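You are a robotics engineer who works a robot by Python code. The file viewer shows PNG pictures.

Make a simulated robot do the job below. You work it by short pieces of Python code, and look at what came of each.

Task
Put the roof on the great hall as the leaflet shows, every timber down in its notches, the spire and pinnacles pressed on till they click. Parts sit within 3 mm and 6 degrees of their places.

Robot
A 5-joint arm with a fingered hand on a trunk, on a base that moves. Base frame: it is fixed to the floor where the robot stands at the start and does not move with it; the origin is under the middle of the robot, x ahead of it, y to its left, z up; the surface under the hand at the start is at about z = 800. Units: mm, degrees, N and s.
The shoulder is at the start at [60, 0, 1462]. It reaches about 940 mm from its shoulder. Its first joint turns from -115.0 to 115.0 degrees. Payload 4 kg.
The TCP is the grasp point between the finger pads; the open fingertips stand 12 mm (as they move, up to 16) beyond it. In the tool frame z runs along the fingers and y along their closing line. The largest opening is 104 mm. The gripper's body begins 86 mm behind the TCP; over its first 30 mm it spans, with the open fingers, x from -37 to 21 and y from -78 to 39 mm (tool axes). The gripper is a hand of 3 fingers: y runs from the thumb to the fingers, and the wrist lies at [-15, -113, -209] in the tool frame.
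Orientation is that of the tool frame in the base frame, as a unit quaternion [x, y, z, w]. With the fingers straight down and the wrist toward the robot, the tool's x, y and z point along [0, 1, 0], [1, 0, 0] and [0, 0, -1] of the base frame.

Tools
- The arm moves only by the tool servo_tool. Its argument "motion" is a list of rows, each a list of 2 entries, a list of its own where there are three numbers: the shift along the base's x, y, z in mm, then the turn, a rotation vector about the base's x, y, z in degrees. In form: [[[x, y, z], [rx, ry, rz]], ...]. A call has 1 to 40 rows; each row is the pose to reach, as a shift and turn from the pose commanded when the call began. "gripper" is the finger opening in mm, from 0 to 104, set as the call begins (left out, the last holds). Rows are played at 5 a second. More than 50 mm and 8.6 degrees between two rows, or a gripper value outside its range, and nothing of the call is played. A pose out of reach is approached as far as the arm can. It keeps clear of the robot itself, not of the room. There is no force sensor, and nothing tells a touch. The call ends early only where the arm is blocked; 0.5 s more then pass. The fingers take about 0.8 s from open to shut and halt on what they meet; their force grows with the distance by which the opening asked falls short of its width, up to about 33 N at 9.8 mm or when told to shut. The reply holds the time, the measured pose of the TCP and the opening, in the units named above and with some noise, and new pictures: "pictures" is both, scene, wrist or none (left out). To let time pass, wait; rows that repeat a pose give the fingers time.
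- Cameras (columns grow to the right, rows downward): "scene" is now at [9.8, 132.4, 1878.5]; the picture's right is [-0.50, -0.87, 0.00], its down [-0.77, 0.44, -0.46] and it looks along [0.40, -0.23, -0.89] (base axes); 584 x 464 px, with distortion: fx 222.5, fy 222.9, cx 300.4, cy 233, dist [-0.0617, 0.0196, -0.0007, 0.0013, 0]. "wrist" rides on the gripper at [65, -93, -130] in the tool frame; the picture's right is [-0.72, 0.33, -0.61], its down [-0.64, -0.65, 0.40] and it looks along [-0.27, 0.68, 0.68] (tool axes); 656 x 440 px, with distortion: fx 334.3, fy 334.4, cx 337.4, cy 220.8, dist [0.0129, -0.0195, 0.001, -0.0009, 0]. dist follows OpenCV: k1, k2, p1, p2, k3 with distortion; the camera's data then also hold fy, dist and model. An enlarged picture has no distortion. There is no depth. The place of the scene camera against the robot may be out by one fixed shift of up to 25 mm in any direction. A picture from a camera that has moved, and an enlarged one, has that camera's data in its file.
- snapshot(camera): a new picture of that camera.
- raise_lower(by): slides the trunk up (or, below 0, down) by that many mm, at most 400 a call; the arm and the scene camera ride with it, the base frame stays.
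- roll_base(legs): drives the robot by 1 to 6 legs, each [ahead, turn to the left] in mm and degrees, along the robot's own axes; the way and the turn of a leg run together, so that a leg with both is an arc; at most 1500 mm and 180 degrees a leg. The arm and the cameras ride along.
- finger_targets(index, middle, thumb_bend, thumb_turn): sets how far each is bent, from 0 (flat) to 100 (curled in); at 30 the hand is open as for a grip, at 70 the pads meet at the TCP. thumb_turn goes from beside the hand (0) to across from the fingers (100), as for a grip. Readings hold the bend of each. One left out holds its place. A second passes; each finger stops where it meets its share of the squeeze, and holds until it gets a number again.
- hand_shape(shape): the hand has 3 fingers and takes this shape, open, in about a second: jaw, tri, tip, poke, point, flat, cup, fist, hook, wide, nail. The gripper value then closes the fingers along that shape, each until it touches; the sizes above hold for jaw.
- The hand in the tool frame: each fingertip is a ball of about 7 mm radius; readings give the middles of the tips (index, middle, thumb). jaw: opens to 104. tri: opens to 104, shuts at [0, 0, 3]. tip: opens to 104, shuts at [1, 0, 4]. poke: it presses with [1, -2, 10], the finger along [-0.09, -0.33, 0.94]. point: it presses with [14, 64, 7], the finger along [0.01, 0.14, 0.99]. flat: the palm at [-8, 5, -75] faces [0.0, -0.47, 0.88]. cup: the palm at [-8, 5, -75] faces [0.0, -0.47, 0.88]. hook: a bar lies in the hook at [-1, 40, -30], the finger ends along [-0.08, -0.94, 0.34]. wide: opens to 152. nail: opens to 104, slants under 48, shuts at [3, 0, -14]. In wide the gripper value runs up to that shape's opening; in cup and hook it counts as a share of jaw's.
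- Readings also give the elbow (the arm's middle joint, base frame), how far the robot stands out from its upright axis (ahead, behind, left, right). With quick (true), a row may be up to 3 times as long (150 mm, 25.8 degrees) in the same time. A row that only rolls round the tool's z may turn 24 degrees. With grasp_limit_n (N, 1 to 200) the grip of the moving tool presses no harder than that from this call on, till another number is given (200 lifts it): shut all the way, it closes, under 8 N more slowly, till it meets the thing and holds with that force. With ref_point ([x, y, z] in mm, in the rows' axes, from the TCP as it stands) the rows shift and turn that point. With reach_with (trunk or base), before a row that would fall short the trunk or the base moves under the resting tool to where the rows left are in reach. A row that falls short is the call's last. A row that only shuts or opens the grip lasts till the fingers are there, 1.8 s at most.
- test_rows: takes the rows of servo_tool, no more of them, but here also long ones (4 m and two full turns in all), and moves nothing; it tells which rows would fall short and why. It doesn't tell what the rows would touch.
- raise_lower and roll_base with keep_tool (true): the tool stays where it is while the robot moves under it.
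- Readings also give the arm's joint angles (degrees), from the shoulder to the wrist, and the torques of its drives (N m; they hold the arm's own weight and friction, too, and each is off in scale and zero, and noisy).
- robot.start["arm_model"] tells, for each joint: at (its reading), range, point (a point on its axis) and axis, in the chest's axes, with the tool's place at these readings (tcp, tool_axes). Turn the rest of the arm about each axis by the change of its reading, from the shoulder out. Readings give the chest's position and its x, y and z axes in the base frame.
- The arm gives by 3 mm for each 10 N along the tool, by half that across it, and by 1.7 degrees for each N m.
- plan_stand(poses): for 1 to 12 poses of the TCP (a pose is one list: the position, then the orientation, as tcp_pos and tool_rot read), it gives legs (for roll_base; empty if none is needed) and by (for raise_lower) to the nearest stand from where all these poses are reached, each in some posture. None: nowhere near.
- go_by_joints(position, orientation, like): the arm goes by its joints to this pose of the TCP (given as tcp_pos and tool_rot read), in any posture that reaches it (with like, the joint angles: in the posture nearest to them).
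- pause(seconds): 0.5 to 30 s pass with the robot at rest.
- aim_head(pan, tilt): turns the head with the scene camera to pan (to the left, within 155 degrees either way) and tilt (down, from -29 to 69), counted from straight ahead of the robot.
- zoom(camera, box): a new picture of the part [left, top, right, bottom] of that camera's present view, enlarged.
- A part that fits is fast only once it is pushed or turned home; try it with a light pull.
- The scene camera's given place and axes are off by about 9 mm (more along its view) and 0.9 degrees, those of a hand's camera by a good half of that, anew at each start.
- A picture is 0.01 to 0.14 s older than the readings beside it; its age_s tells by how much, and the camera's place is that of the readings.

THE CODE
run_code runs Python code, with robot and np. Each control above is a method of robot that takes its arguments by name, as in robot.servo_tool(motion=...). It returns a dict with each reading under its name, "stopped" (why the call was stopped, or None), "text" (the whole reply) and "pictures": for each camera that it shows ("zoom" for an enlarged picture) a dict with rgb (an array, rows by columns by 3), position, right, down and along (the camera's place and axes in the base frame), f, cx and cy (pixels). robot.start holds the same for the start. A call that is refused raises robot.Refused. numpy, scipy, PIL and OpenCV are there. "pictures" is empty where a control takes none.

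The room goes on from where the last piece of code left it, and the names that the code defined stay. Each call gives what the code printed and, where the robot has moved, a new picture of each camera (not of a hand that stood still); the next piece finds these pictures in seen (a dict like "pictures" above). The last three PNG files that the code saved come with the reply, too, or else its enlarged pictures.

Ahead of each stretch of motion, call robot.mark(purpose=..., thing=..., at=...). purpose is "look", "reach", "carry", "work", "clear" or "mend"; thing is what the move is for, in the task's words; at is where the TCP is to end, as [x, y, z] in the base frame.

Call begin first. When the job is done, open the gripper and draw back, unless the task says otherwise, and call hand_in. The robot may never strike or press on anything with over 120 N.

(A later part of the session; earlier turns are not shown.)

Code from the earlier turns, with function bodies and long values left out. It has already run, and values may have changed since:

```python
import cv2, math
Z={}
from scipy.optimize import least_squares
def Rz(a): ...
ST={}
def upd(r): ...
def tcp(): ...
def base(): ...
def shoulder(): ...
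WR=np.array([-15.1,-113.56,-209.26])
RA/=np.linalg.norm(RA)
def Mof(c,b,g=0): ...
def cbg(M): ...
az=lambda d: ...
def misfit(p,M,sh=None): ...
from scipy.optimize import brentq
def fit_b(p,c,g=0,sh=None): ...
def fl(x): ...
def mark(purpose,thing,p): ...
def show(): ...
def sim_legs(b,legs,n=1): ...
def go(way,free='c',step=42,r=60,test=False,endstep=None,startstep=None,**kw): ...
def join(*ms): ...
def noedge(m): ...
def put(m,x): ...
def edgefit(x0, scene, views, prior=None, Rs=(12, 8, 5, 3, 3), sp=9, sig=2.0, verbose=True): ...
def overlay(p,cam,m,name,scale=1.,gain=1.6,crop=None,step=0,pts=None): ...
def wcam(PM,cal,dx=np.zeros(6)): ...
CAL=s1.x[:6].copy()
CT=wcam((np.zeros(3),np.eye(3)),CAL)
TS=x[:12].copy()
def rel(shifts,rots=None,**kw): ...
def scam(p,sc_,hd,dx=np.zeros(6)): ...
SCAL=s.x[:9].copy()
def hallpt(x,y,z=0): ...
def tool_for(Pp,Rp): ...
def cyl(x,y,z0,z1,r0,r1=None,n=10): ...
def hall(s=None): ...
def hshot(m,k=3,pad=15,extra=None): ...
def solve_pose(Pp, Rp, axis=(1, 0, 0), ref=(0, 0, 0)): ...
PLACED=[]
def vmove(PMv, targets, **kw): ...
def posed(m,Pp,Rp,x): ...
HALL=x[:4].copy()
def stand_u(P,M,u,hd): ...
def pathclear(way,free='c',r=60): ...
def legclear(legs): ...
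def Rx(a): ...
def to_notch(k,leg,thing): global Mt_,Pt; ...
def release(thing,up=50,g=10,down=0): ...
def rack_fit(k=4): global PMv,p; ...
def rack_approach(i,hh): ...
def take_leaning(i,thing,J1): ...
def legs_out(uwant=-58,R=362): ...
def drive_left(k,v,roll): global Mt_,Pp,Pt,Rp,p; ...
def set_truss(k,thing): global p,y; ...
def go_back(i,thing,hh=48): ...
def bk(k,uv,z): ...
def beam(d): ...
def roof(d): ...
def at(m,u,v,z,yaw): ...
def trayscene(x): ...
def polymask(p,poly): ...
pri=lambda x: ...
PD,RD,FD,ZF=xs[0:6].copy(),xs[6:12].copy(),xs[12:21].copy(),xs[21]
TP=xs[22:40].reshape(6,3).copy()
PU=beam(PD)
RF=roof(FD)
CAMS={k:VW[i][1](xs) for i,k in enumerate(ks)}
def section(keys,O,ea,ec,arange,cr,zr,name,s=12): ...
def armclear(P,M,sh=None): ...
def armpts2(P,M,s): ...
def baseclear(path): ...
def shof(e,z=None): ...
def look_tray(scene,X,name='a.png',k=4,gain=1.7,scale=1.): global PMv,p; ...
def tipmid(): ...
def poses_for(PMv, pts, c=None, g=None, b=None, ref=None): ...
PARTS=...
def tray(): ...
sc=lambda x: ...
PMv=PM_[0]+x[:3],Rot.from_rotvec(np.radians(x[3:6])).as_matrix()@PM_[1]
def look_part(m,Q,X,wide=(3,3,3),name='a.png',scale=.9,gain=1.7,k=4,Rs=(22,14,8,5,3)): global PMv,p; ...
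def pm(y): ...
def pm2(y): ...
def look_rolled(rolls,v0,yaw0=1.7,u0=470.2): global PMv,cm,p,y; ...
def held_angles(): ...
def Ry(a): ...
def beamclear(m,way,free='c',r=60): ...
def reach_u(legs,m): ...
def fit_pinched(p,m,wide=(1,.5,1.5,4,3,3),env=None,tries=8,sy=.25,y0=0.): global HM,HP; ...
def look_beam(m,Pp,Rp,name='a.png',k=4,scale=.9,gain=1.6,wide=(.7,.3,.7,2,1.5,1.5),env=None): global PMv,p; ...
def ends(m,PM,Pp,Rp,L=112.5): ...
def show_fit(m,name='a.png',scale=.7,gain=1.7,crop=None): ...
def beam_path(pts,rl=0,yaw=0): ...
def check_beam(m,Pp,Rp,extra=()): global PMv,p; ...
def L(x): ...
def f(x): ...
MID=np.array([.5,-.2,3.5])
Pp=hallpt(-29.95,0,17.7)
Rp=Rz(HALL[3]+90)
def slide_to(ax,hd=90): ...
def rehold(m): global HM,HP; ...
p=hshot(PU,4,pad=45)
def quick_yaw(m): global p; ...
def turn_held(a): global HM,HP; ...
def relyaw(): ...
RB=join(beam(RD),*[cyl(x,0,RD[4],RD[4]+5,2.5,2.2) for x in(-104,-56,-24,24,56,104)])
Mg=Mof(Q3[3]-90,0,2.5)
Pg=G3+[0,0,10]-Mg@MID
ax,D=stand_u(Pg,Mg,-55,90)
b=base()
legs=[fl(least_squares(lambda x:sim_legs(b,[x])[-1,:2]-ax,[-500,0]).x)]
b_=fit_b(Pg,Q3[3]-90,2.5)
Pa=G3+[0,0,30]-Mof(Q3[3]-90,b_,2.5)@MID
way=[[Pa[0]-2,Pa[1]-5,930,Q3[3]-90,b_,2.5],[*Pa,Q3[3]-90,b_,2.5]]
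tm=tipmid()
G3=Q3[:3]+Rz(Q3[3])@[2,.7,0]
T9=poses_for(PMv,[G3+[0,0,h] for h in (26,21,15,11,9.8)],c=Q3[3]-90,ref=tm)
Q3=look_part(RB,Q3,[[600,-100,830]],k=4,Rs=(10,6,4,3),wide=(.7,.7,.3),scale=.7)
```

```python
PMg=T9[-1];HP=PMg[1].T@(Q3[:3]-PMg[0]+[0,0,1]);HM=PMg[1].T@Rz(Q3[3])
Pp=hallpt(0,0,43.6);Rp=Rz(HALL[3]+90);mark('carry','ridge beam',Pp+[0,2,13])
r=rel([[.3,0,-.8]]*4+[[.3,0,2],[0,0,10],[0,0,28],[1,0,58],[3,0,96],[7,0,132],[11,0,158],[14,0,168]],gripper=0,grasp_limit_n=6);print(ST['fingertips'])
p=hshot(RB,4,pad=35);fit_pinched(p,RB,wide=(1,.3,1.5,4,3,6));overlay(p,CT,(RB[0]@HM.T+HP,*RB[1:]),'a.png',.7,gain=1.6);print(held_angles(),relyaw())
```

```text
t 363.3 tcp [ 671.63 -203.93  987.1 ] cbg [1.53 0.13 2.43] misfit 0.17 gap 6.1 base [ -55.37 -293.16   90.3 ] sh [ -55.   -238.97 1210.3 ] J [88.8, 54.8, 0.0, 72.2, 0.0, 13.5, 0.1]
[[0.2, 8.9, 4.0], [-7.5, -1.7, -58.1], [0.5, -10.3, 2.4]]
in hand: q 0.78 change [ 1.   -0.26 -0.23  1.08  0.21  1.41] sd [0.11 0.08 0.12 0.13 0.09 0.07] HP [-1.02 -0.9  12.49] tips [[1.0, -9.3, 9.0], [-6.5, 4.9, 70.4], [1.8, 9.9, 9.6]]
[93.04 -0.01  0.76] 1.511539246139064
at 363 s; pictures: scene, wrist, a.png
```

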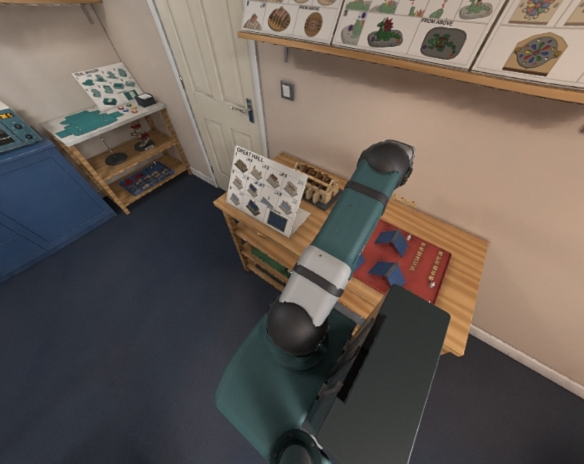

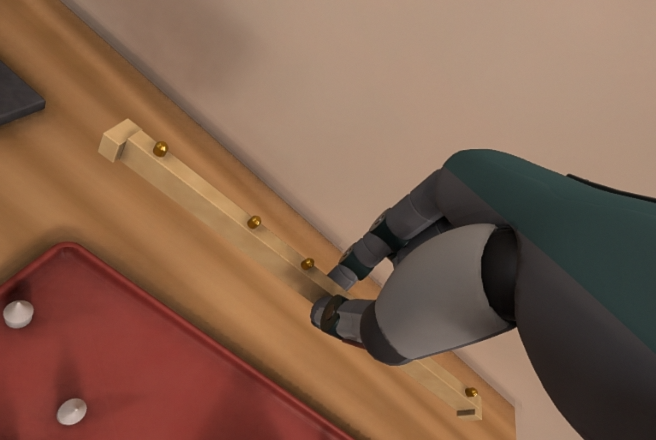

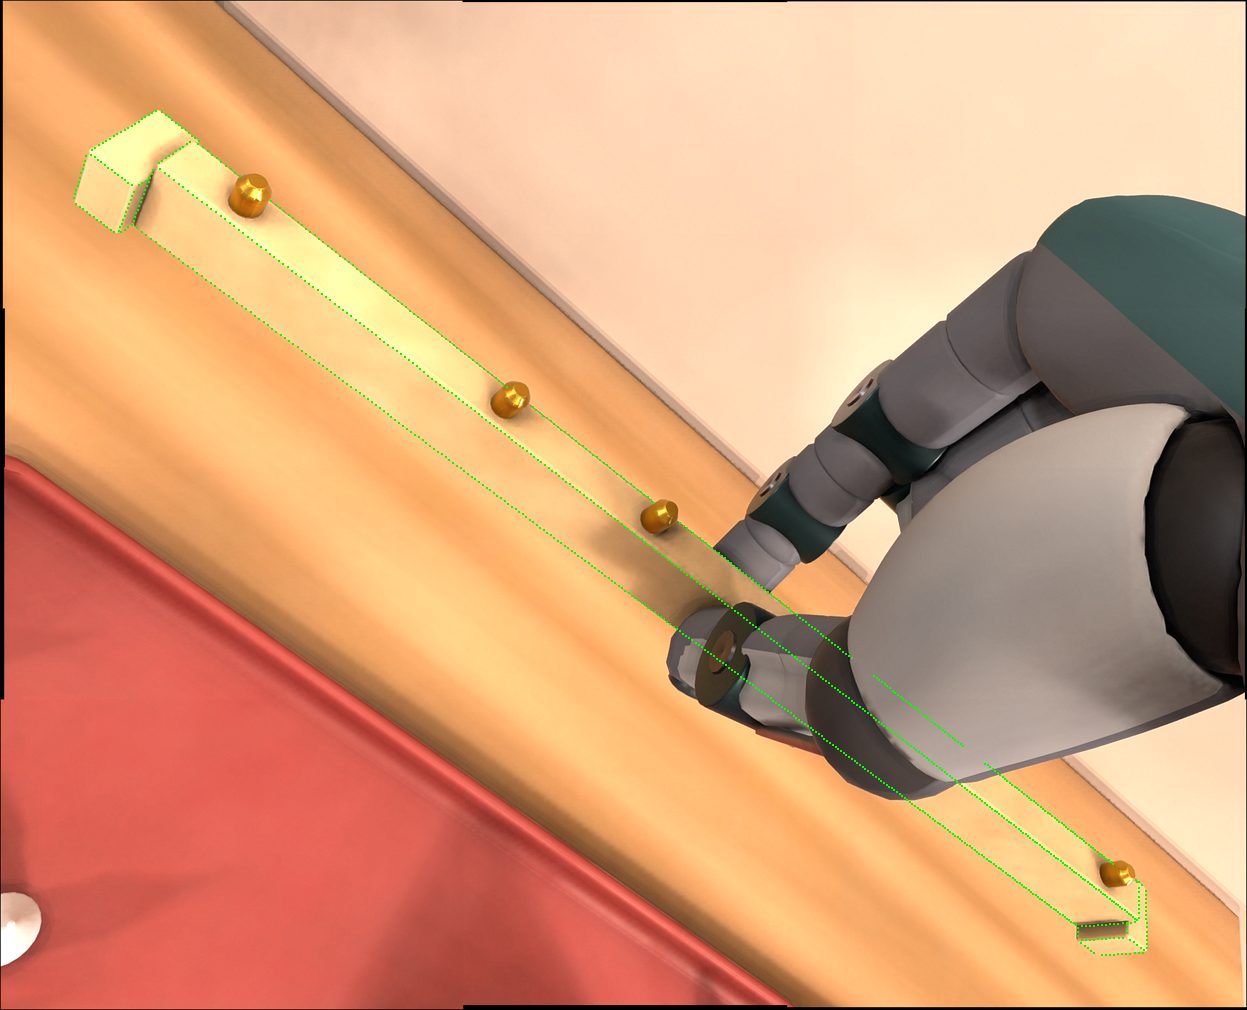

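```python
Pt,Mt_=tool_for(Pp,Rp@Ry(2));ax,D=stand_u(Pt,Mt_,-55,90);print(Pt,cbg(Mt_),ax,D,armclear(Pt,Mt_,shof(np.r_[ax,90])))
b=base();legs=[fl(least_squares(lambda x:sim_legs(b,[x])[-1,:2]-ax,[500,0]).x)];print(legs,legclear(legs))
r=upd(robot.roll_base(legs=legs));show()
p=hshot(RB,3,pad=35);fit_pinched(p,RB,wide=(1,.3,1,2,2,5));print(relyaw())
Pt,Mt_,a=solve_pose(Pp+[0,0,24],Rp,axis=(0,1,0));print(Pt,cbg(Mt_),'pitch',a)
if -1<a<4.5:
    way=[[Pt[0],Pt[1],Pt[2]+18,*cbg(Mt_)],[*Pt,*cbg(Mt_)]];r=go(way,r=14,step=30,endstep=8)
    d=look_beam(RB,Pp,Rp,scale=.7,wide=(.7,.3,.7,2,1.5,2.5))
```

```text
[674.9  188.18 939.89] [-3.96 -1.86  3.24] [-55.   194.75] 608.0143421037837 [53, 248]
[[487.911, -0.687]] [ 86 210]
t 366.3 tcp [672.63 273.29 987.8 ] cbg [0.54 0.09 2.52] misfit 0.13 gap 6.1 base [-53.65 190.08  89.5 ] sh [ -53.57  251.18 1211.03] J [88.9, 54.8, 0.0, 72.2, 0.0, 13.5, 0.1]
in hand: q 0.76 change [-0.18 -0.12  0.15 -0.05 -0.15  0.12] sd [0.13 0.1  0.14 0.22 0.12 0.08] HP [-1.18 -1.04 12.33] tips [[1.1, -9.5, 8.9], [-6.2, 4.7, 70.3], [2.0, 9.7, 9.4]]
1.625547010809544
[675.07 188.26 963.74] [-4.1  -1.54  3.18] pitch 1.5318836515975203
t 367.6 tcp [676.74 189.23 963.2 ] cbg [-4.09 -1.58  3.23] misfit -0.12 gap 6.1 base [-53.59 189.88  89.6 ] sh [ -53.6   251.49 1211.1 ] J [95.4, 57.8, 0.0, 71.1, 0.0, 10.9, -2.4]
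in hand: q 0.85 change [ 0.42 -0.21 -0.36  0.41  0.33 -0.19] sd [0.1  0.08 0.11 0.13 0.08 0.06] HP [-0.81 -0.88 12.7 ] tips [[0.7, -9.2, 9.3], [-7.0, 5.4, 70.6], [0.6, 9.7, 10.2]]
fit: [(2240, 2333, 0.69)]
tool corr [-0.18  0.27 -1.31  0.24  0.32  0.05] sd [0.03 0.03 0.04 0.02 0.02 0.01]
part - place (part axes): shift [ 0.94 -1.38 22.14] turn [ 0.77  1.66 -0.06]
ends (left,right) - place: [[0.89, -1.47, 18.88], [0.99, -1.3, 25.4]]
at 368 s; pictures: scene, wrist, a.png
```

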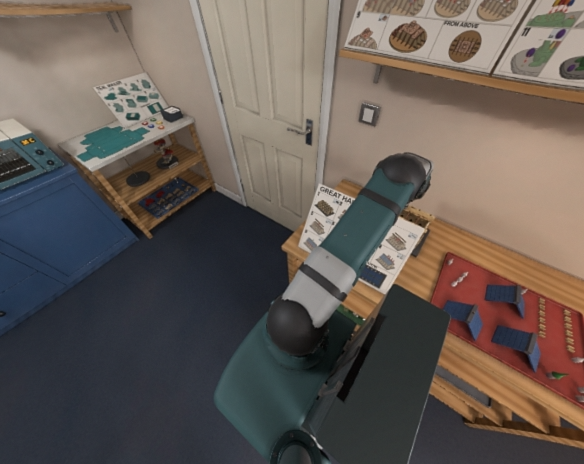

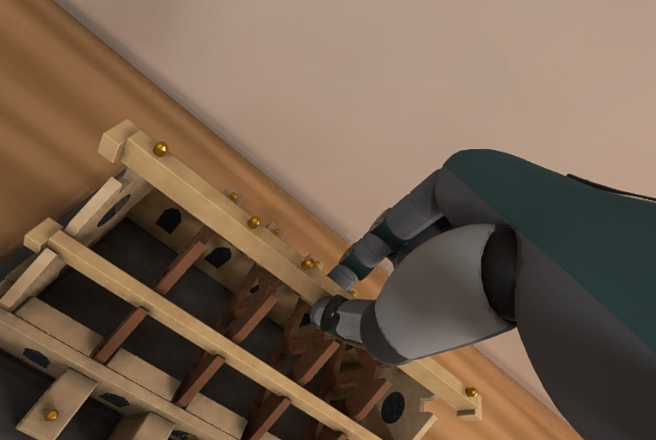

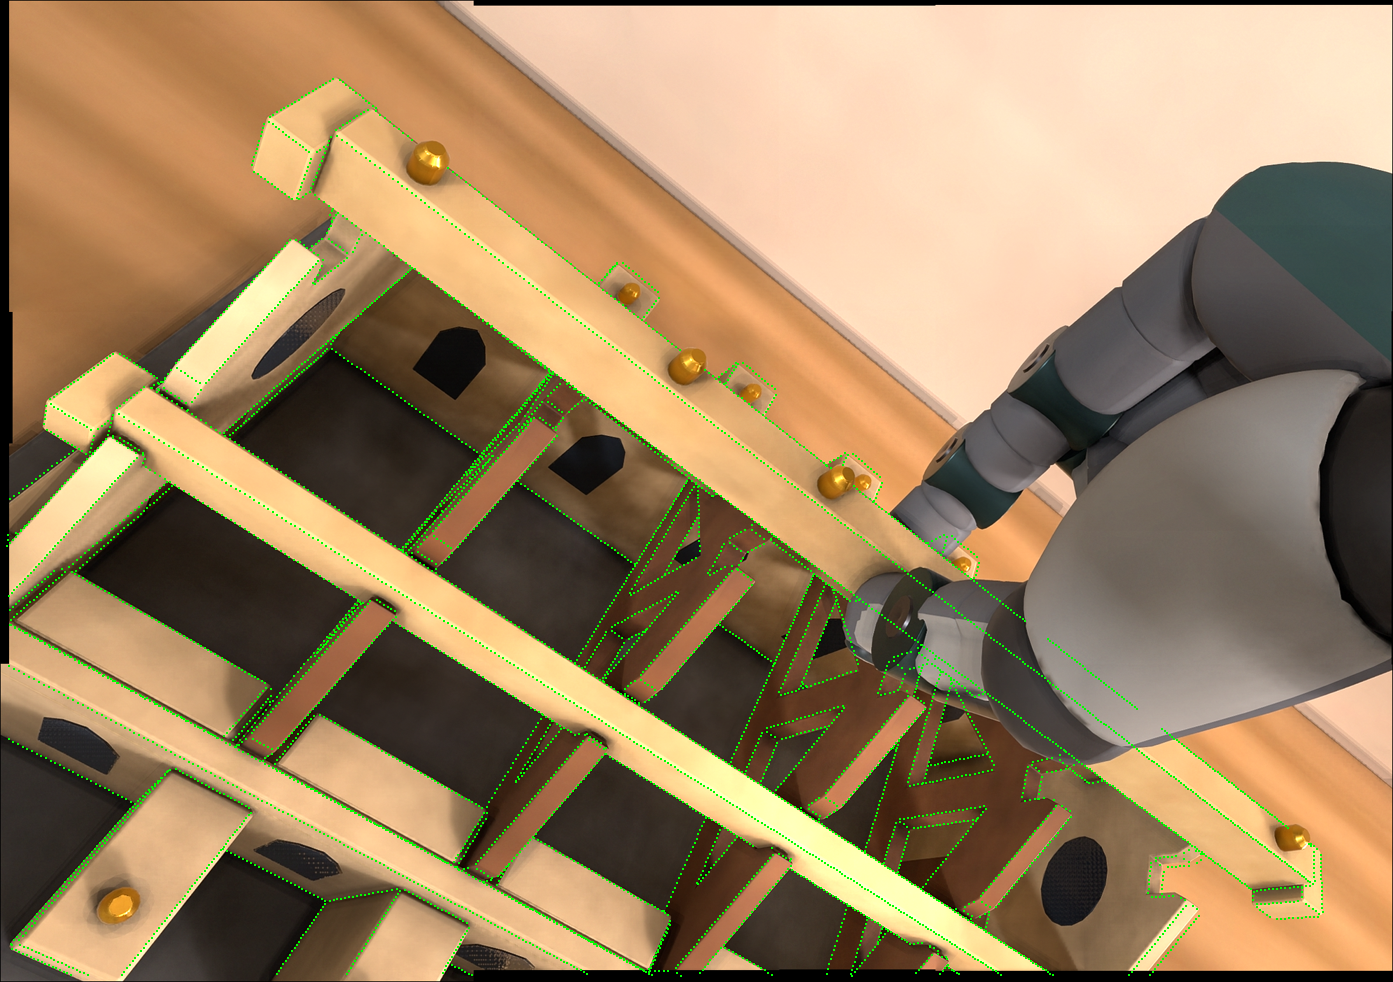

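```python
print(np.round(TS,2) if not isinstance(TS,dict) else TS)
TB,a=beam_path([(1,0,20),(1,0,17.3)],rl=0);r=vmove(PMv,TB)
d=look_beam(RB,Pp,Rp,scale=.7,wide=None)
def frames_y(p,PM,held=None):
    # sideways shift, lengthwise shift and lean of each of the six frames
    cm=wcam(PM,CAL);out=[]
    for k in range(6):
        m=PLACED[k];c=m[0].mean(0);c[2]=HALL[2]-10;R=Rz(HALL[3]);rest=[noedge(put(hall(),HALL))]+[noedge(q) for j,q in enumerate(PLACED) if j!=k]+([noedge(held)] if held else [])
        mk=lambda x:(((m[0]-c)@R@Rx(x[2]).T+[x[0],x[1],0])@R.T+c,m[1],m[2])
        x,sd=edgefit(np.zeros(3),lambda x:join(*rest,mk(x)),[(p,lambda x:cm)],prior=lambda x:x/[1,1,3],Rs=(7,4,3),sp=6,verbose=False)
        Vh=(mk(x)[0]-HALL[:3])@R;top=Vh[Vh[:,2]>Vh[:,2].max()-.8];print(k,'x %.2f top y %.2f..%.2f lean %.1f'%(top[:,0].mean(),top[:,1].min(),top[:,1].max(),x[2]),sd.round(2));out.append(mk(x))
    return out
fr=frames_y(p,PMv,((RB[0]@HM.T+HP)@PMv[1].T+PMv[0],*RB[1:]))
```

```text
[56.4  15.17  1.    4.54 53.62  1.66 26.61 33.3  27.66  4.82  3.34  3.29]
pitch 2.02 misfit offset 0.53
t 368.4 tcp [674.69 189.91 958.3 ] cbg [-3.92 -1.57  3.8 ] misfit 0.09 gap 6.1 base [-53.59 189.88  89.6 ] sh [ -53.41  251.55 1211.  ] J [95.4, 57.8, 0.0, 72.3, 0.0, 9.0, -2.5]
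in hand: q 0.86 change [ 0.06 -0.21 -0.01  0.03 -0.   -0.01] sd [0.1  0.08 0.11 0.13 0.08 0.06] HP [-0.76 -0.88 12.71] tips [[0.7, -9.2, 9.3], [-7.0, 5.4, 70.6], [0.5, 9.7, 10.2]]
fit: [(2186, 2273, 0.69)]
tool corr [-0.34 -0.75 -0.28  0.24  0.21  0.07] sd [0.03 0.02 0.04 0.02 0.02 0.01]
part - place (part axes): shift [ 1.2  -0.16 18.31] turn [-0.01  1.72 -0.04]
ends (left,right) - place: [[1.14, -0.23, 14.94], [1.25, -0.09, 21.68]]
0 x -0.42 top y 109.30..114.14 lean 0.0 [0.05 0.03 0.04]
1 x -0.06 top y -113.79..-108.96 lean -0.2 [0.11 0.27 0.29]
2 x -0.12 top y -69.38..-64.51 lean -0.2 [0.05 0.06 0.08]
3 x -0.14 top y -25.17..-20.35 lean -0.0 [0.06 0.04 0.08]
4 x -0.19 top y 19.86..24.69 lean 0.1 [0.06 0.03 0.05]
5 x -0.08 top y 64.46..69.32 lean 0.1 [0.06 0.02 0.04]
at 368 s; pictures: scene, wrist, a.png
```

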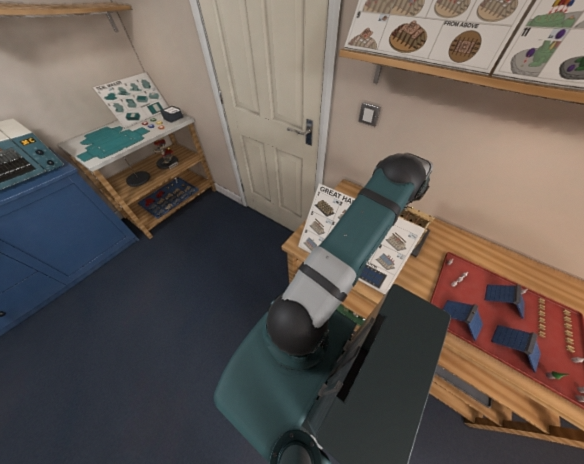

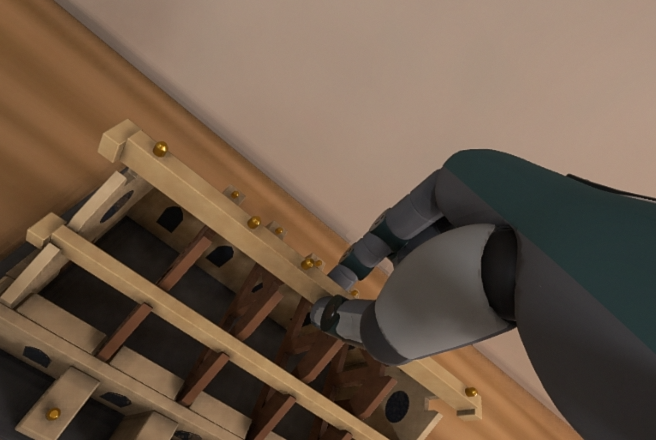

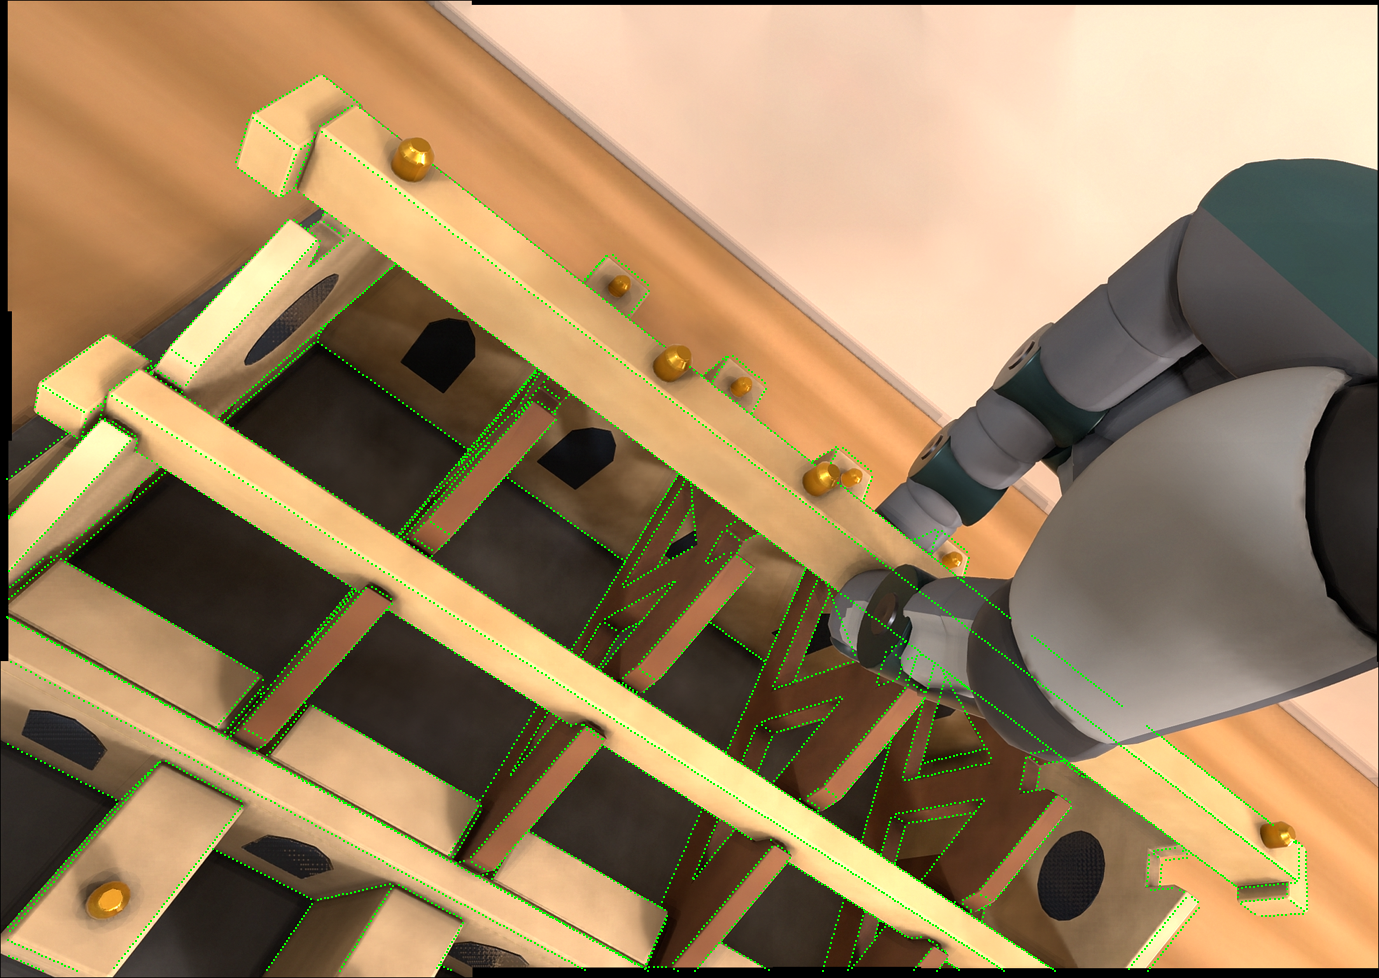

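```python
TB,a=beam_path([(1,.25,16.5),(.9,.25,14),(.3,.25,12),(.1,.2,9),(.1,.2,5.5),(.1,.2,2.5),(.1,.2,.3)],rl=0);r=vmove(PMv,TB);print(ST['joint torques'])
d=look_beam(RB,Pp,Rp,scale=.7,wide=(.5,.3,.7,1.5,2,1))
```

```text
pitch 2.09 misfit offset 0.34
t 370.0 tcp [673.26 187.96 941.5 ] cbg [-3.75 -1.87  4.02] misfit 0.03 gap 6.1 base [-53.59 189.88  89.6 ] sh [ -53.69  251.47 1211.1 ] J [95.5, 59.7, 0.0, 71.8, 0.0, 7.5, -2.8]
[1.02, -17.54, -0.22, -6.38, -0.01, -0.45, -0.16]
in hand: q 0.79 change [-0.15 -0.19  0.13 -0.14 -1.91 -0.02] sd [0.1  0.08 0.11 0.13 0.08 0.06] HP [-0.58 -0.88 12.6 ] tips [[0.8, -9.3, 9.2], [-4.8, 5.3, 70.7], [0.7, 9.6, 10.1]]
fit: [(2301, 2402, 0.7)]
tool corr [-0.33 -0.27 -0.41  0.29  0.24  0.07] sd [0.02 0.02 0.03 0.02 0.02 0.01]
part - place (part axes): shift [0.07 0.48 0.95] turn [-0.21  0.03  0.21]
ends (left,right) - place: [[0.07, 0.89, 0.89], [0.07, 0.06, 1.01]]
at 370 s; pictures: scene, wrist, a.png
```

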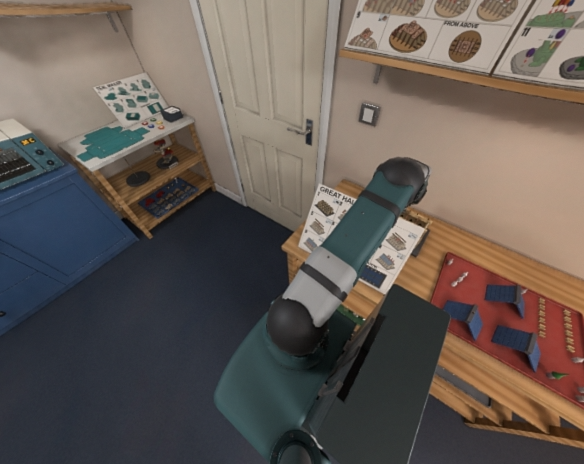

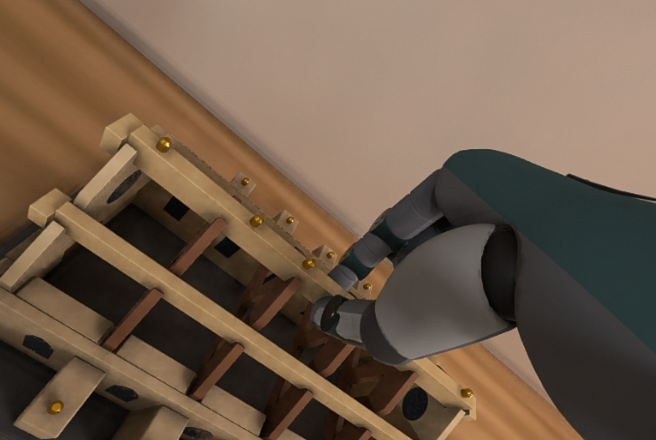

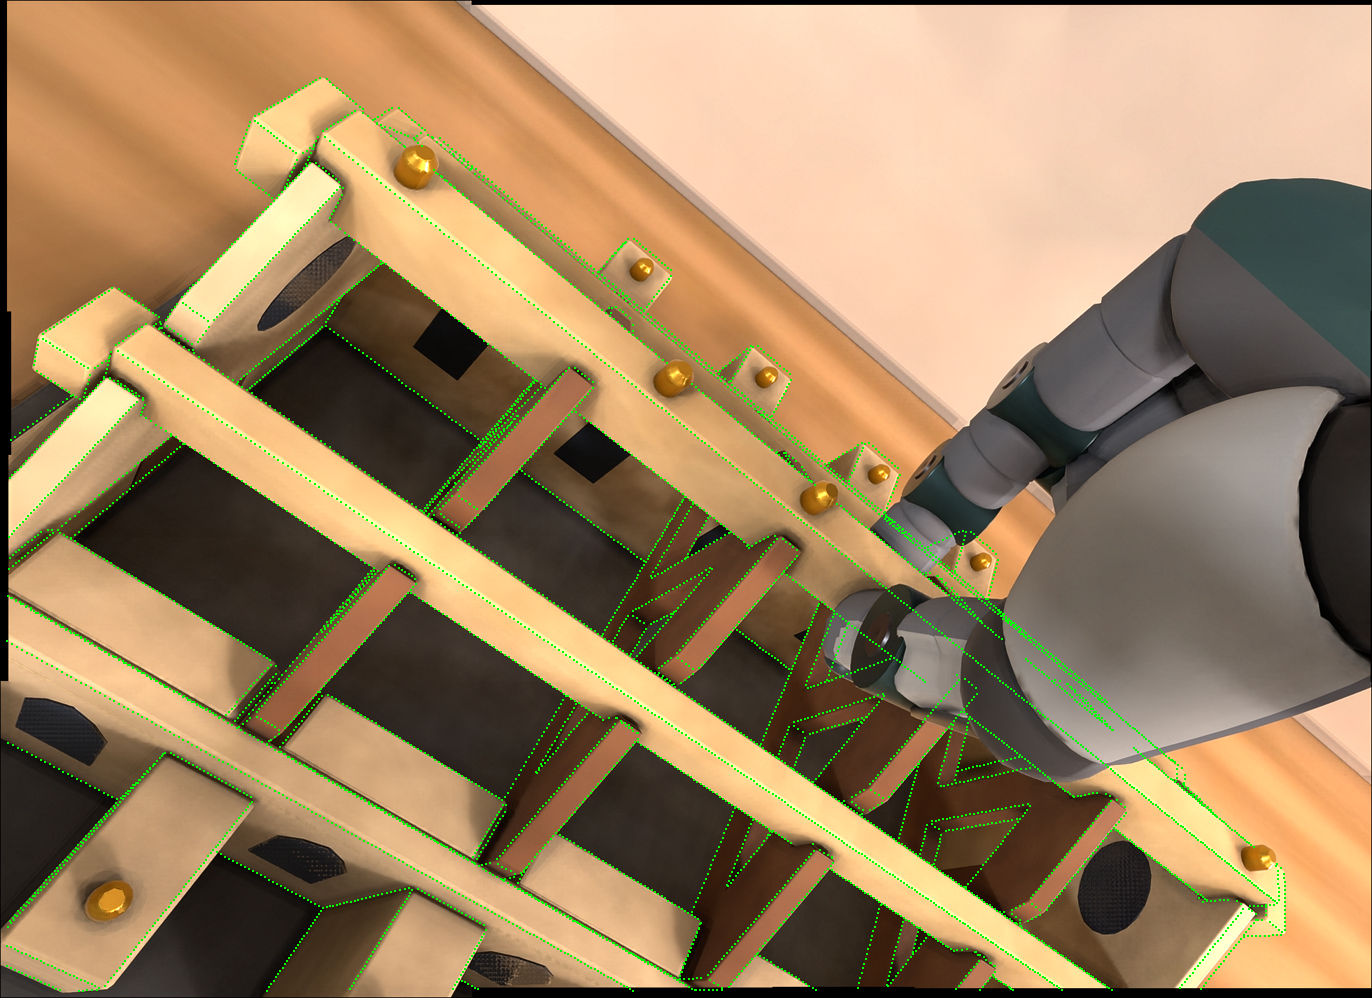

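```python
mark('clear','ridge beam',tcp()[0]+[0,0,55])
r=rel([[.3,0,-1],[.3,0,-1],[.3,0,3],[0,0,18],[0,0,40],[0,0,55]],gripper=14)
y=check_beam(RB,Pp,Rp)
cm=wcam(PMv,CAL)
# studs on the ridge: tops
overlay(p,cm,None,'b.png',.9,gain=1.5,pts=np.array([Pp+Rp@(y[:3]+[x,0,RD[4]+h]) for x in(-104,-56,-24,24,56,104) for h in(0,5)]))
```

```text
t 371.6 tcp [674.24 187.4  996.2 ] cbg [-3.75 -1.87  4.02] misfit 0.07 gap 13.8 base [-53.59 189.88  89.6 ] sh [ -53.6   251.49 1211.01] J [95.5, 54.0, 0.0, 72.9, 0.0, 12.1, -2.8]
fit: [(2308, 2371, 0.78)]
fit: [(630, 631, 0.13)]
tool corr [ 0.41 -0.04 -1.29  0.32  0.13  0.08] | part - place: shift [0.24 0.42 0.66] turn [-0.02 -0.23  0.19] sd [0.13 0.13 0.26 0.14 0.19 0.1 ]
ends z 1.1073471235176 0.21743738583575944
at 372 s; pictures: scene, wrist, a.png, b.png
```

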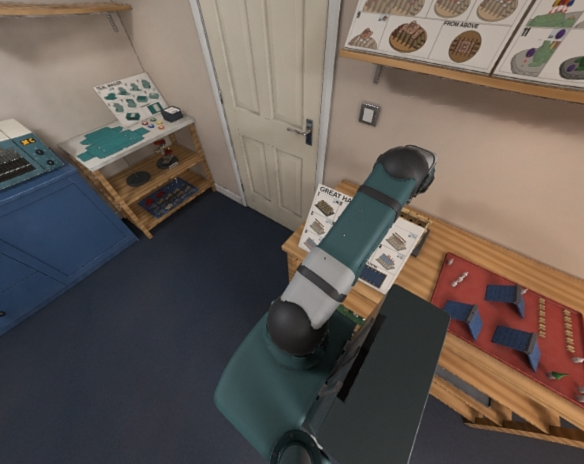

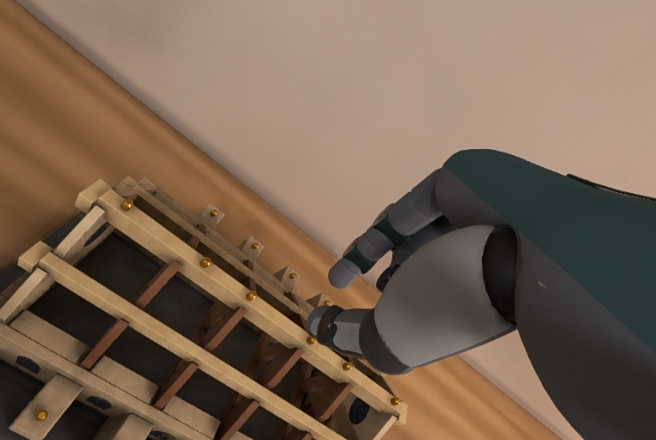

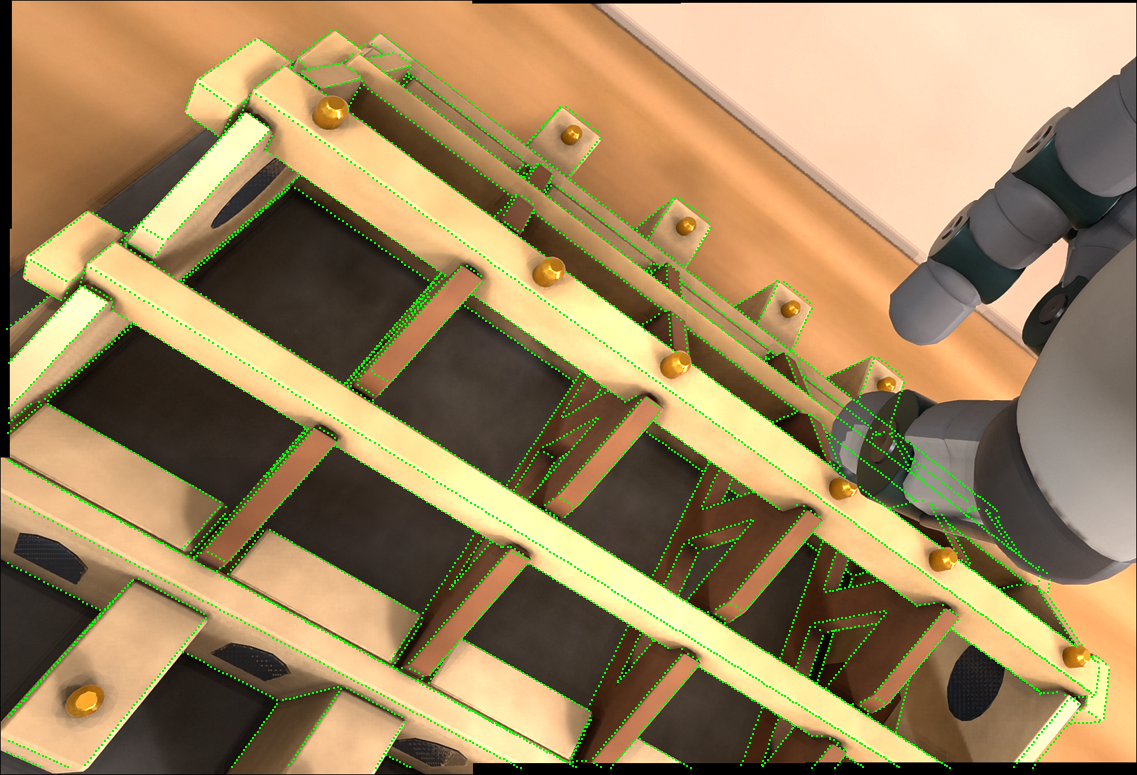

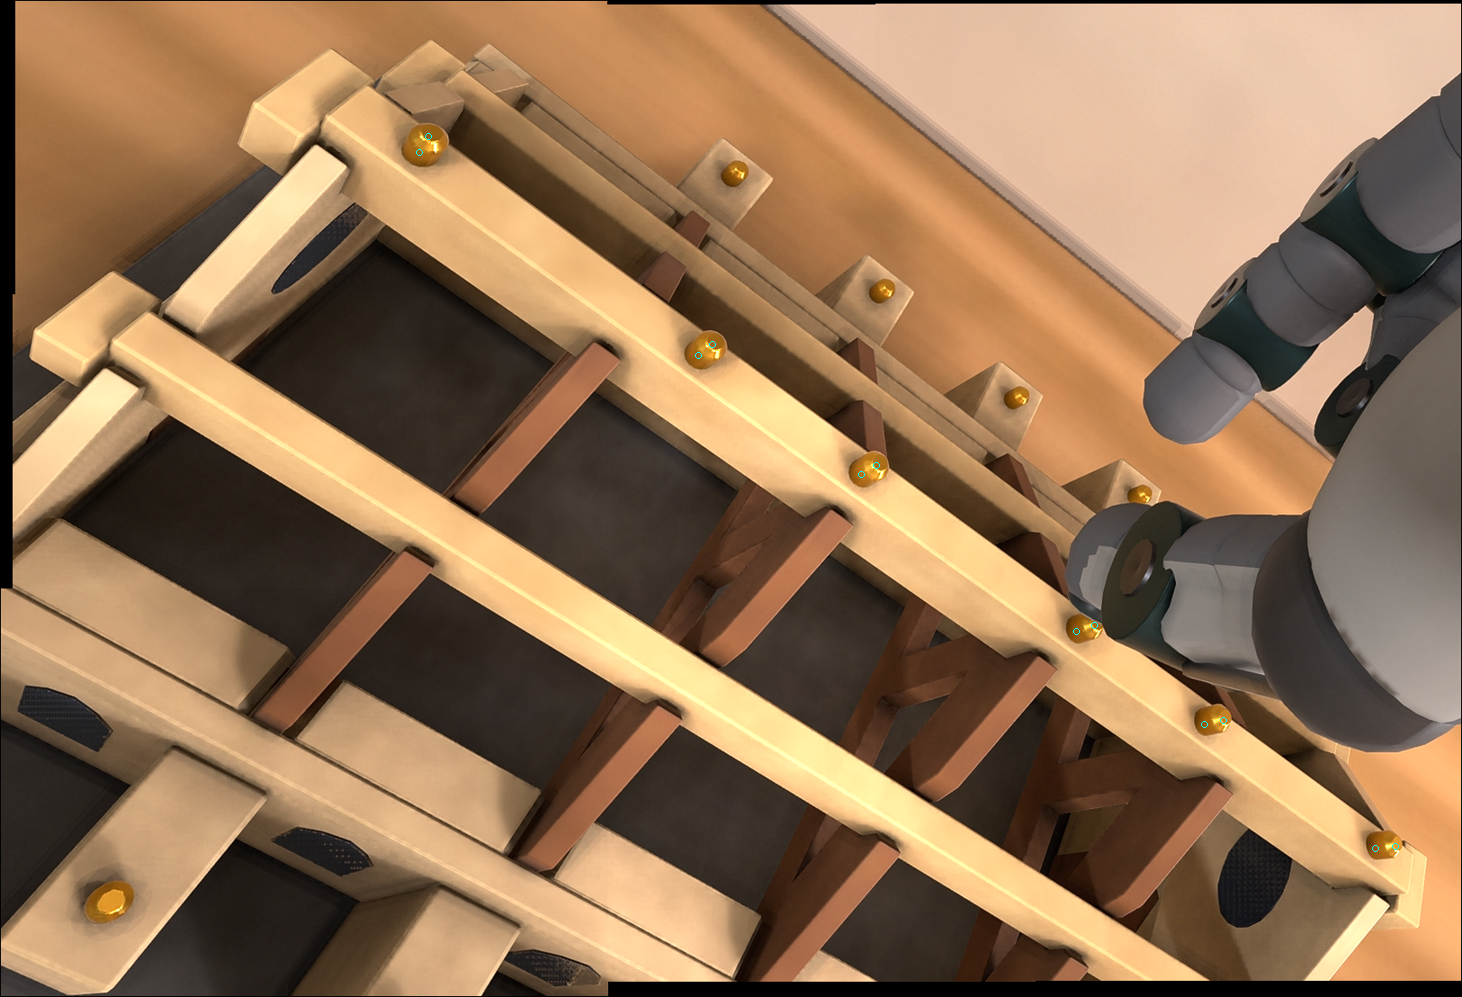

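```python
RY=y.copy();RY[2]=.2;RY[1]=.2;RY[4]=0;RIDGE=(Pp.copy(),Rp.copy(),RY)
for k in range(6): PLACED[k]=fr[k]
PLACED.append(posed(RB,Pp,Rp,RY))
s=seen['scene'];b=base();cm=scam(s,SCAL,b[2])
def cam_at(bb,dz=0):
    R=Rz(bb[2]-b[2]);return R@(cm[0]-np.r_[b[:2],0])+[bb[0],bb[1],dz],cm[1]@R.T
K=np.array([[222.5,0,300.4],[0,222.9,233],[0,0,1]]);DI=np.array([-0.0617,0.0196,-0.0007,0.0013,0])
def floorpts(cm_,uv,z=30):
    n=cv2.undistortPoints(np.array(uv,float).reshape(-1,1,2),K,DI).reshape(-1,2);r=np.c_[n,np.ones(len(n))]@cm_[1];return (cm_[0]+r*((z-cm_[0][2])/r[:,2])[:,None])[:,:2].round(0)
print('t314',floorpts(cam_at([-27.17,-145.24,40.5]),[[506,352],[546,405]]),floorpts(cam_at([-27.17,-145.24,40.5]),[[413,259],[358,178]],800))
print('t280',floorpts(cam_at([-11.52,610.32,3],-99),[[467,186],[466,210],[503,220],[527,205]]))
print('t310',floorpts(cam_at([-62.19,-46.3,89]),[[549,400]],800))
```

```text
t314 [[ -193. -1487.]
 [ -477. -1486.]] [[ 273. -695.]
 [ 862. -683.]]
t280 [[ -304. -1861.]
 [ -383. -1461.]
 [ -703. -1551.]
 [ -870. -1946.]]
t310 [[ 277. -698.]]
at 372 s; pictures: none, as the robot has not moved
```

```python
RFs=join(RF,cyl(0,0,FD[8],FD[8]+5,2.6,2.))
RC=362
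def corner_pose(s):
    # place on the way round the right corner; s<0 along the front, s>arc along the table's end
    if s<=0: return np.array([305-RC,-672-s,90.])
    a=min(s/RC,np.pi/2);e=np.array([305-RC*np.cos(a),-672-RC*np.sin(a),90+np.degrees(a)]);e[0]+=max(s-RC*np.pi/2,0);return e
RQ={'A':np.r_[TP[3,:2],ZF,TP[3,2]],'B':np.r_[TP[4,:2],ZF,TP[4,2]],'C':np.r_[TP[5,:2],ZF,TP[5,2]]}
def roof_place(yy): 
    Pp,Rp,y=RIDGE;return Pp+Rp@(y[:3]+[yy,0,RD[4]-FD[5]]),Rp
for k,yy in (('B',0),('C',80),('C',-80),('A',-80),('A',80)):
    Q=RQ[k];G=Q[:3]+[0,0,69.5];print(k,yy)
    for s in ((150,200,250,300) if k=='B' else (250,350,450,550) if k=='C' else (570,650,720,780)):
        e=corner_pose(s)
        for dh in ((0,-30) if k=='B' else (0,)):
            e2=e+[0,0,dh];sh=shof(e2);be=brentq(lambda t:misfit(G-Mof(Q[3]+90,t,2.5)@MID,Mof(Q[3]+90,t,2.5),sh),-50,50);M=Mof(Q[3]+90,be,2.5);D=np.linalg.norm(G-M@MID+M@WR-sh)
            Pp_,Rp_=roof_place(yy);M2=Mof(HALL[3],be,2.5);P2=Pp_+[0,0,69.5]-M2@MID;ax,D2=stand_u(P2,M2,-55,90)
            print('  s',s,e2.round(0),'beta %.1f D %.0f J1 %.0f | place v %.0f D %.0f J1 %.0f'%(be,D,e2[2]-az(M@RA),ax[1],np.linalg.norm(P2+M2@WR-shof(np.r_[ax,90])),90-az(M2@RA)),'path %.0f'%(s+672+ax[1]),armclear(P2,M2,shof(np.r_[ax,90])))
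```

```text
B 0
  s 150 [ -26. -818.  114.] beta -23.4 D 609 J1 61 | place v 544 D 702 J1 119 path 1366 [40, 251]
  s 150 [ -26. -818.   84.] beta -21.7 D 590 J1 29 | place v 515 D 691 J1 118 path 1337 [52, 249]
  s 200 [  -3. -862.  122.] beta -20.4 D 642 J1 66 | place v 493 D 683 J1 116 path 1365 [57, 247]
  s 200 [  -3. -862.   92.] beta -19.0 D 620 J1 34 | place v 470 D 674 J1 115 path 1342 [61, 246]
  s 250 [  26. -903.  130.] beta -17.5 D 671 J1 70 | place v 444 D 666 J1 113 path 1366 [63, 244]
  s 250 [  26. -903.  100.] beta -16.4 D 647 J1 39 | place v 424 D 659 J1 112 path 1346 [65, 242]
  s 300 [  60. -939.  137.] beta -14.7 D 696 J1 75 | place v 396 D 651 J1 110 path 1368 [66, 240]
  s 300 [  60. -939.  107.] beta -13.8 D 670 J1 44 | place v 380 D 647 J1 109 path 1352 [66, 239]
C 80
  s 250 [  26. -903.  130.] beta -25.9 D 520 J1 79 | place v 667 D 723 J1 121 path 1589 [38, 252]
  s 350 [  99. -970.  145.] beta -17.9 D 558 J1 87 | place v 531 D 672 J1 114 path 1553 [64, 243]
  s 450 [  188. -1015.   161.] beta -10.8 D 579 J1 95 | place v 411 D 638 J1 106 path 1533 [72, 235]
  s 550 [  286. -1034.   177.] beta -4.4 D 583 J1 103 | place v 299 D 618 J1 98 path 1521 [73, 231]
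C -80
  s 250 [  26. -903.  130.] beta -25.9 D 520 J1 79 | place v 503 D 715 J1 121 path 1425 [37, 255]
  s 350 [  99. -970.  145.] beta -17.9 D 558 J1 87 | place v 369 D 664 J1 114 path 1391 [60, 245]
  s 450 [  188. -1015.   161.] beta -10.8 D 579 J1 95 | place v 249 D 630 J1 106 path 1371 [60, 237]
  s 550 [  286. -1034.   177.] beta -4.4 D 583 J1 103 | place v 138 D 611 J1 98 path 1360 [61, 234]
A -80
  s 570 [  306. -1034.   180.] beta -21.5 D 667 J1 114 | place v 430 D 685 J1 117 path 1672 [54, 250]
  s 650 [  386. -1034.   180.] beta -16.5 D 644 J1 109 | place v 345 D 656 J1 112 path 1667 [60, 244]
  s 720 [  456. -1034.   180.] beta -12.2 D 629 J1 104 | place v 272 D 636 J1 107 path 1664 [60, 238]
  s 780 [  516. -1034.   180.] beta -8.5 D 620 J1 100 | place v 209 D 622 J1 103 path 1661 [61, 236]
A 80
  s 570 [  306. -1034.   180.] beta -21.5 D 667 J1 114 | place v 593 D 693 J1 117 path 1835 [52, 248]
  s 650 [  386. -1034.   180.] beta -16.5 D 644 J1 109 | place v 508 D 664 J1 112 path 1830 [67, 241]
  s 720 [  456. -1034.   180.] beta -12.2 D 629 J1 104 | place v 434 D 643 J1 107 path 1826 [71, 236]
  s 780 [  516. -1034.   180.] beta -8.5 D 620 J1 100 | place v 371 D 630 J1 103 path 1823 [72, 233]
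at 372 s; pictures: none, as the robot has not moved
```

```python
def legs_to(e,R=RC):
    # reverse along the front and round the right corner to the stand e
    b=base();tail=e[0]>305+5
    def L(x): return [[x[0],x[1]],[x[2],x[3]],[x[4],x[5]]]
    def f(x):
        S_=sim_legs(b,L(x));cl=baseclear(sim_legs(b,L(x),8))
        return np.r_[(S_[3,:2]-e[:2])*3,(S_[3,2]-e[2])*10,(S_[1,0]-(305-R))*1,(S_[1,1]+668)*.3,np.minimum(cl[8:]-30,0)*2,(x[2]-x[4])*.02*(not tail),(S_[2,0]-305)*.3*tail]
    x=least_squares(f,[-672-b[1],0,-560 if tail else -150,90 if tail else (e[2]-90)/2,-150,0 if tail else (e[2]-90)/2]).x;return [fl(l) for l in L(x)]
e=corner_pose(285)+[0,0,-18];legs=legs_to(e);print(e,legs,sim_legs(base(),legs)[-1],baseclear(sim_legs(base(),legs,6)).round(0),legclear(legs))
Q=RQ['B'];G=Q[:3]+[0,0,69.5];mark('reach','middle roof piece',G+[0,0,3])
if baseclear(sim_legs(base(),legs,8)).min()>24 and min(legclear(legs))>25:
    r=upd(robot.roll_base(legs=legs));show();be=fit_b(G+[0,0,3.4],Q[3]+90,2.5);print(be,np.linalg.norm(G+[0,0,3.4]+Mof(Q[3]+90,be,2.5)@WR-shoulder()))
```

```text
[  49.51 -928.46  117.11] [[-857.013, 0.456], [-362.388, 50.314], [71.341, -23.391]] [  49.02 -929.24  116.98] [32. 33. 34. 34. 35. 35. 35. 35. 37. 42. 47. 54. 62. 62. 51. 41. 33. 28. 30.] [ 88 189]
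t 380.1 tcp [ 693.62 -588.23  996.8 ] cbg [23.68 -1.99  4.  ] misfit -0.45 gap 13.7 base [  44.14 -923.28  117.2 ] sh [  19.26 -869.91 1209.71] J [95.5, 53.9, 0.0, 72.9, 0.0, 12.2, -2.8]
-15.381947557537378 669.13828475655
at 380 s; pictures: scene, wrist
```

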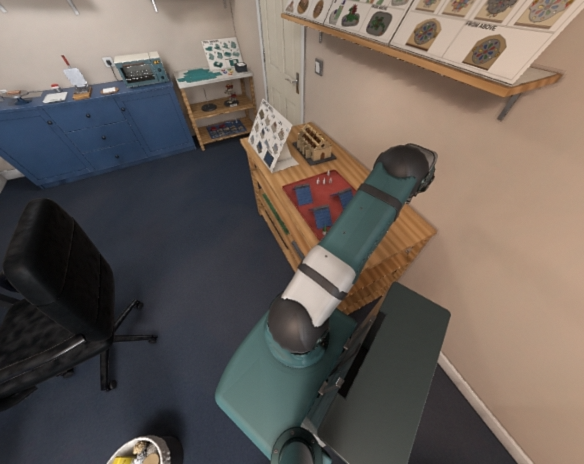

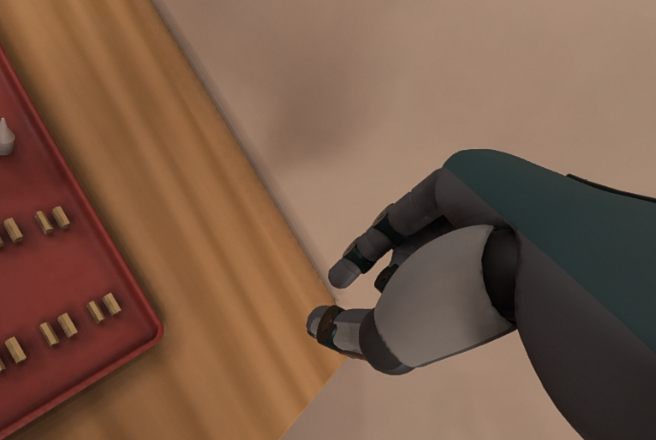

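```python
del PARTS['B']
def to_roof(Q,first=None):
    global be
    G=Q[:3]+[0,0,69.5];be=fit_b(G+[0,0,3.4],Q[3]+90,2.5);M=Mof(Q[3]+90,be,2.5);Pa=G+[0,0,26]-M@MID
    way=(first or [])+[[Pa[0]+8,Pa[1]-10,965,Q[3]+90,be,2.5],[*Pa,Q[3]+90,be,2.5]];cl=pathclear(way,r=50);print(cl)
    if min(cl)>25: return go(way,r=50,step=46,endstep=9,gripper=19)
r=to_roof(Q,[[570,-340,985,50,-9,3]]);print(ST['fingertips'],ST['joint torques'])
Q=look_part(RFs,Q,[],k=3,Rs=(20,12,7,4,3),wide=(2,2,1.5),scale=.9)
```

```text
[240 194]
t 383.3 tcp [ 394.15 -180.43  903.4 ] cbg [ 80.04 -15.39   2.31] misfit 0.06 gap 18.3 base [  44.14 -923.28  117.1 ] sh [  19.12 -869.74 1209.7 ] J [55.6, 74.6, 0.0, 48.2, 0.0, 15.5, -23.4]
[[-0.3, 16.6, 4.6], [-9.0, -4.0, -46.7], [0.3, -16.7, 3.0]] [1.35, -19.97, -0.16, -7.06, -0.01, -0.52, -0.18]
Traceback (most recent call last):
  File "code159", line 8, in <module>
    Q=look_part(RFs,Q,[],k=3,Rs=(20,12,7,4,3),wide=(2,2,1.5),scale=.9)
  File "code111", line 7, in look_part
    p=wshot(np.r_[at(m,*Q)[0],X],k);PM_=toolpose(p);env=tray()
            ~~~~~^^^^^^^^^^^^^^^
ValueError: all the input arrays must have same number of dimensions, but the array at index 0 has 2 dimension(s) and the array at index 1 has 1 dimension(s)
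at 383 s; pictures: scene, wrist
```

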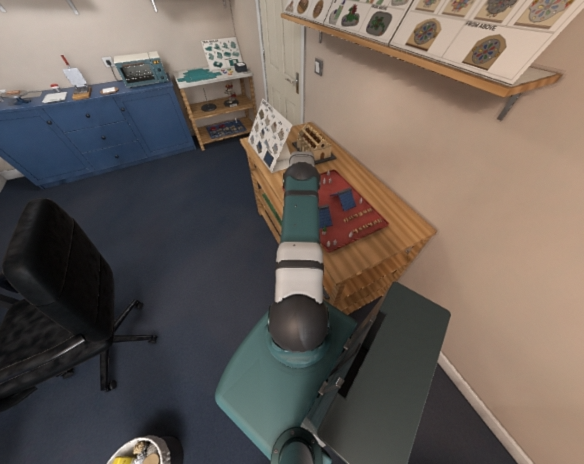

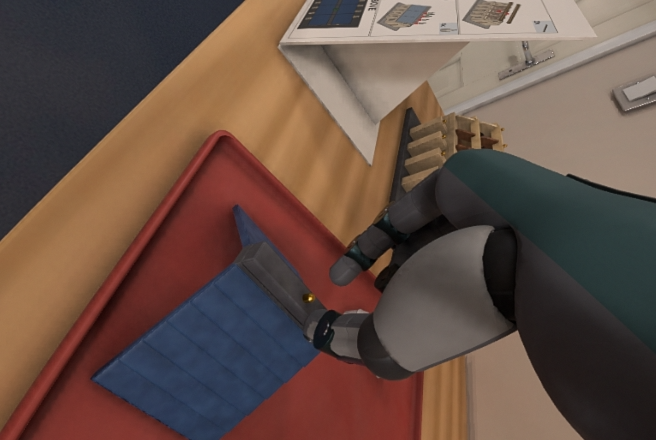

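```python
Q=look_part(RFs,Q,np.zeros((0,3)),k=3,Rs=(20,12,7,4,3),wide=(2,2,1.5),scale=1.3,gain=2.2)
```

```text
fit: [(427, 433, 0.39)]
corr [ 0.1  -0.01 -1.55 -0.34  0.   -0.02 -0.27  0.04  0.4 ]
part [ 394.72 -180.29  805.27   -9.73] tips in part [[1.3, 16.1, 93.3], [-4.1, -6.2, 144.4], [0.1, -17.2, 93.6]] [ 79.89 -15.42   1.95]
at 383 s; pictures: a.png
```

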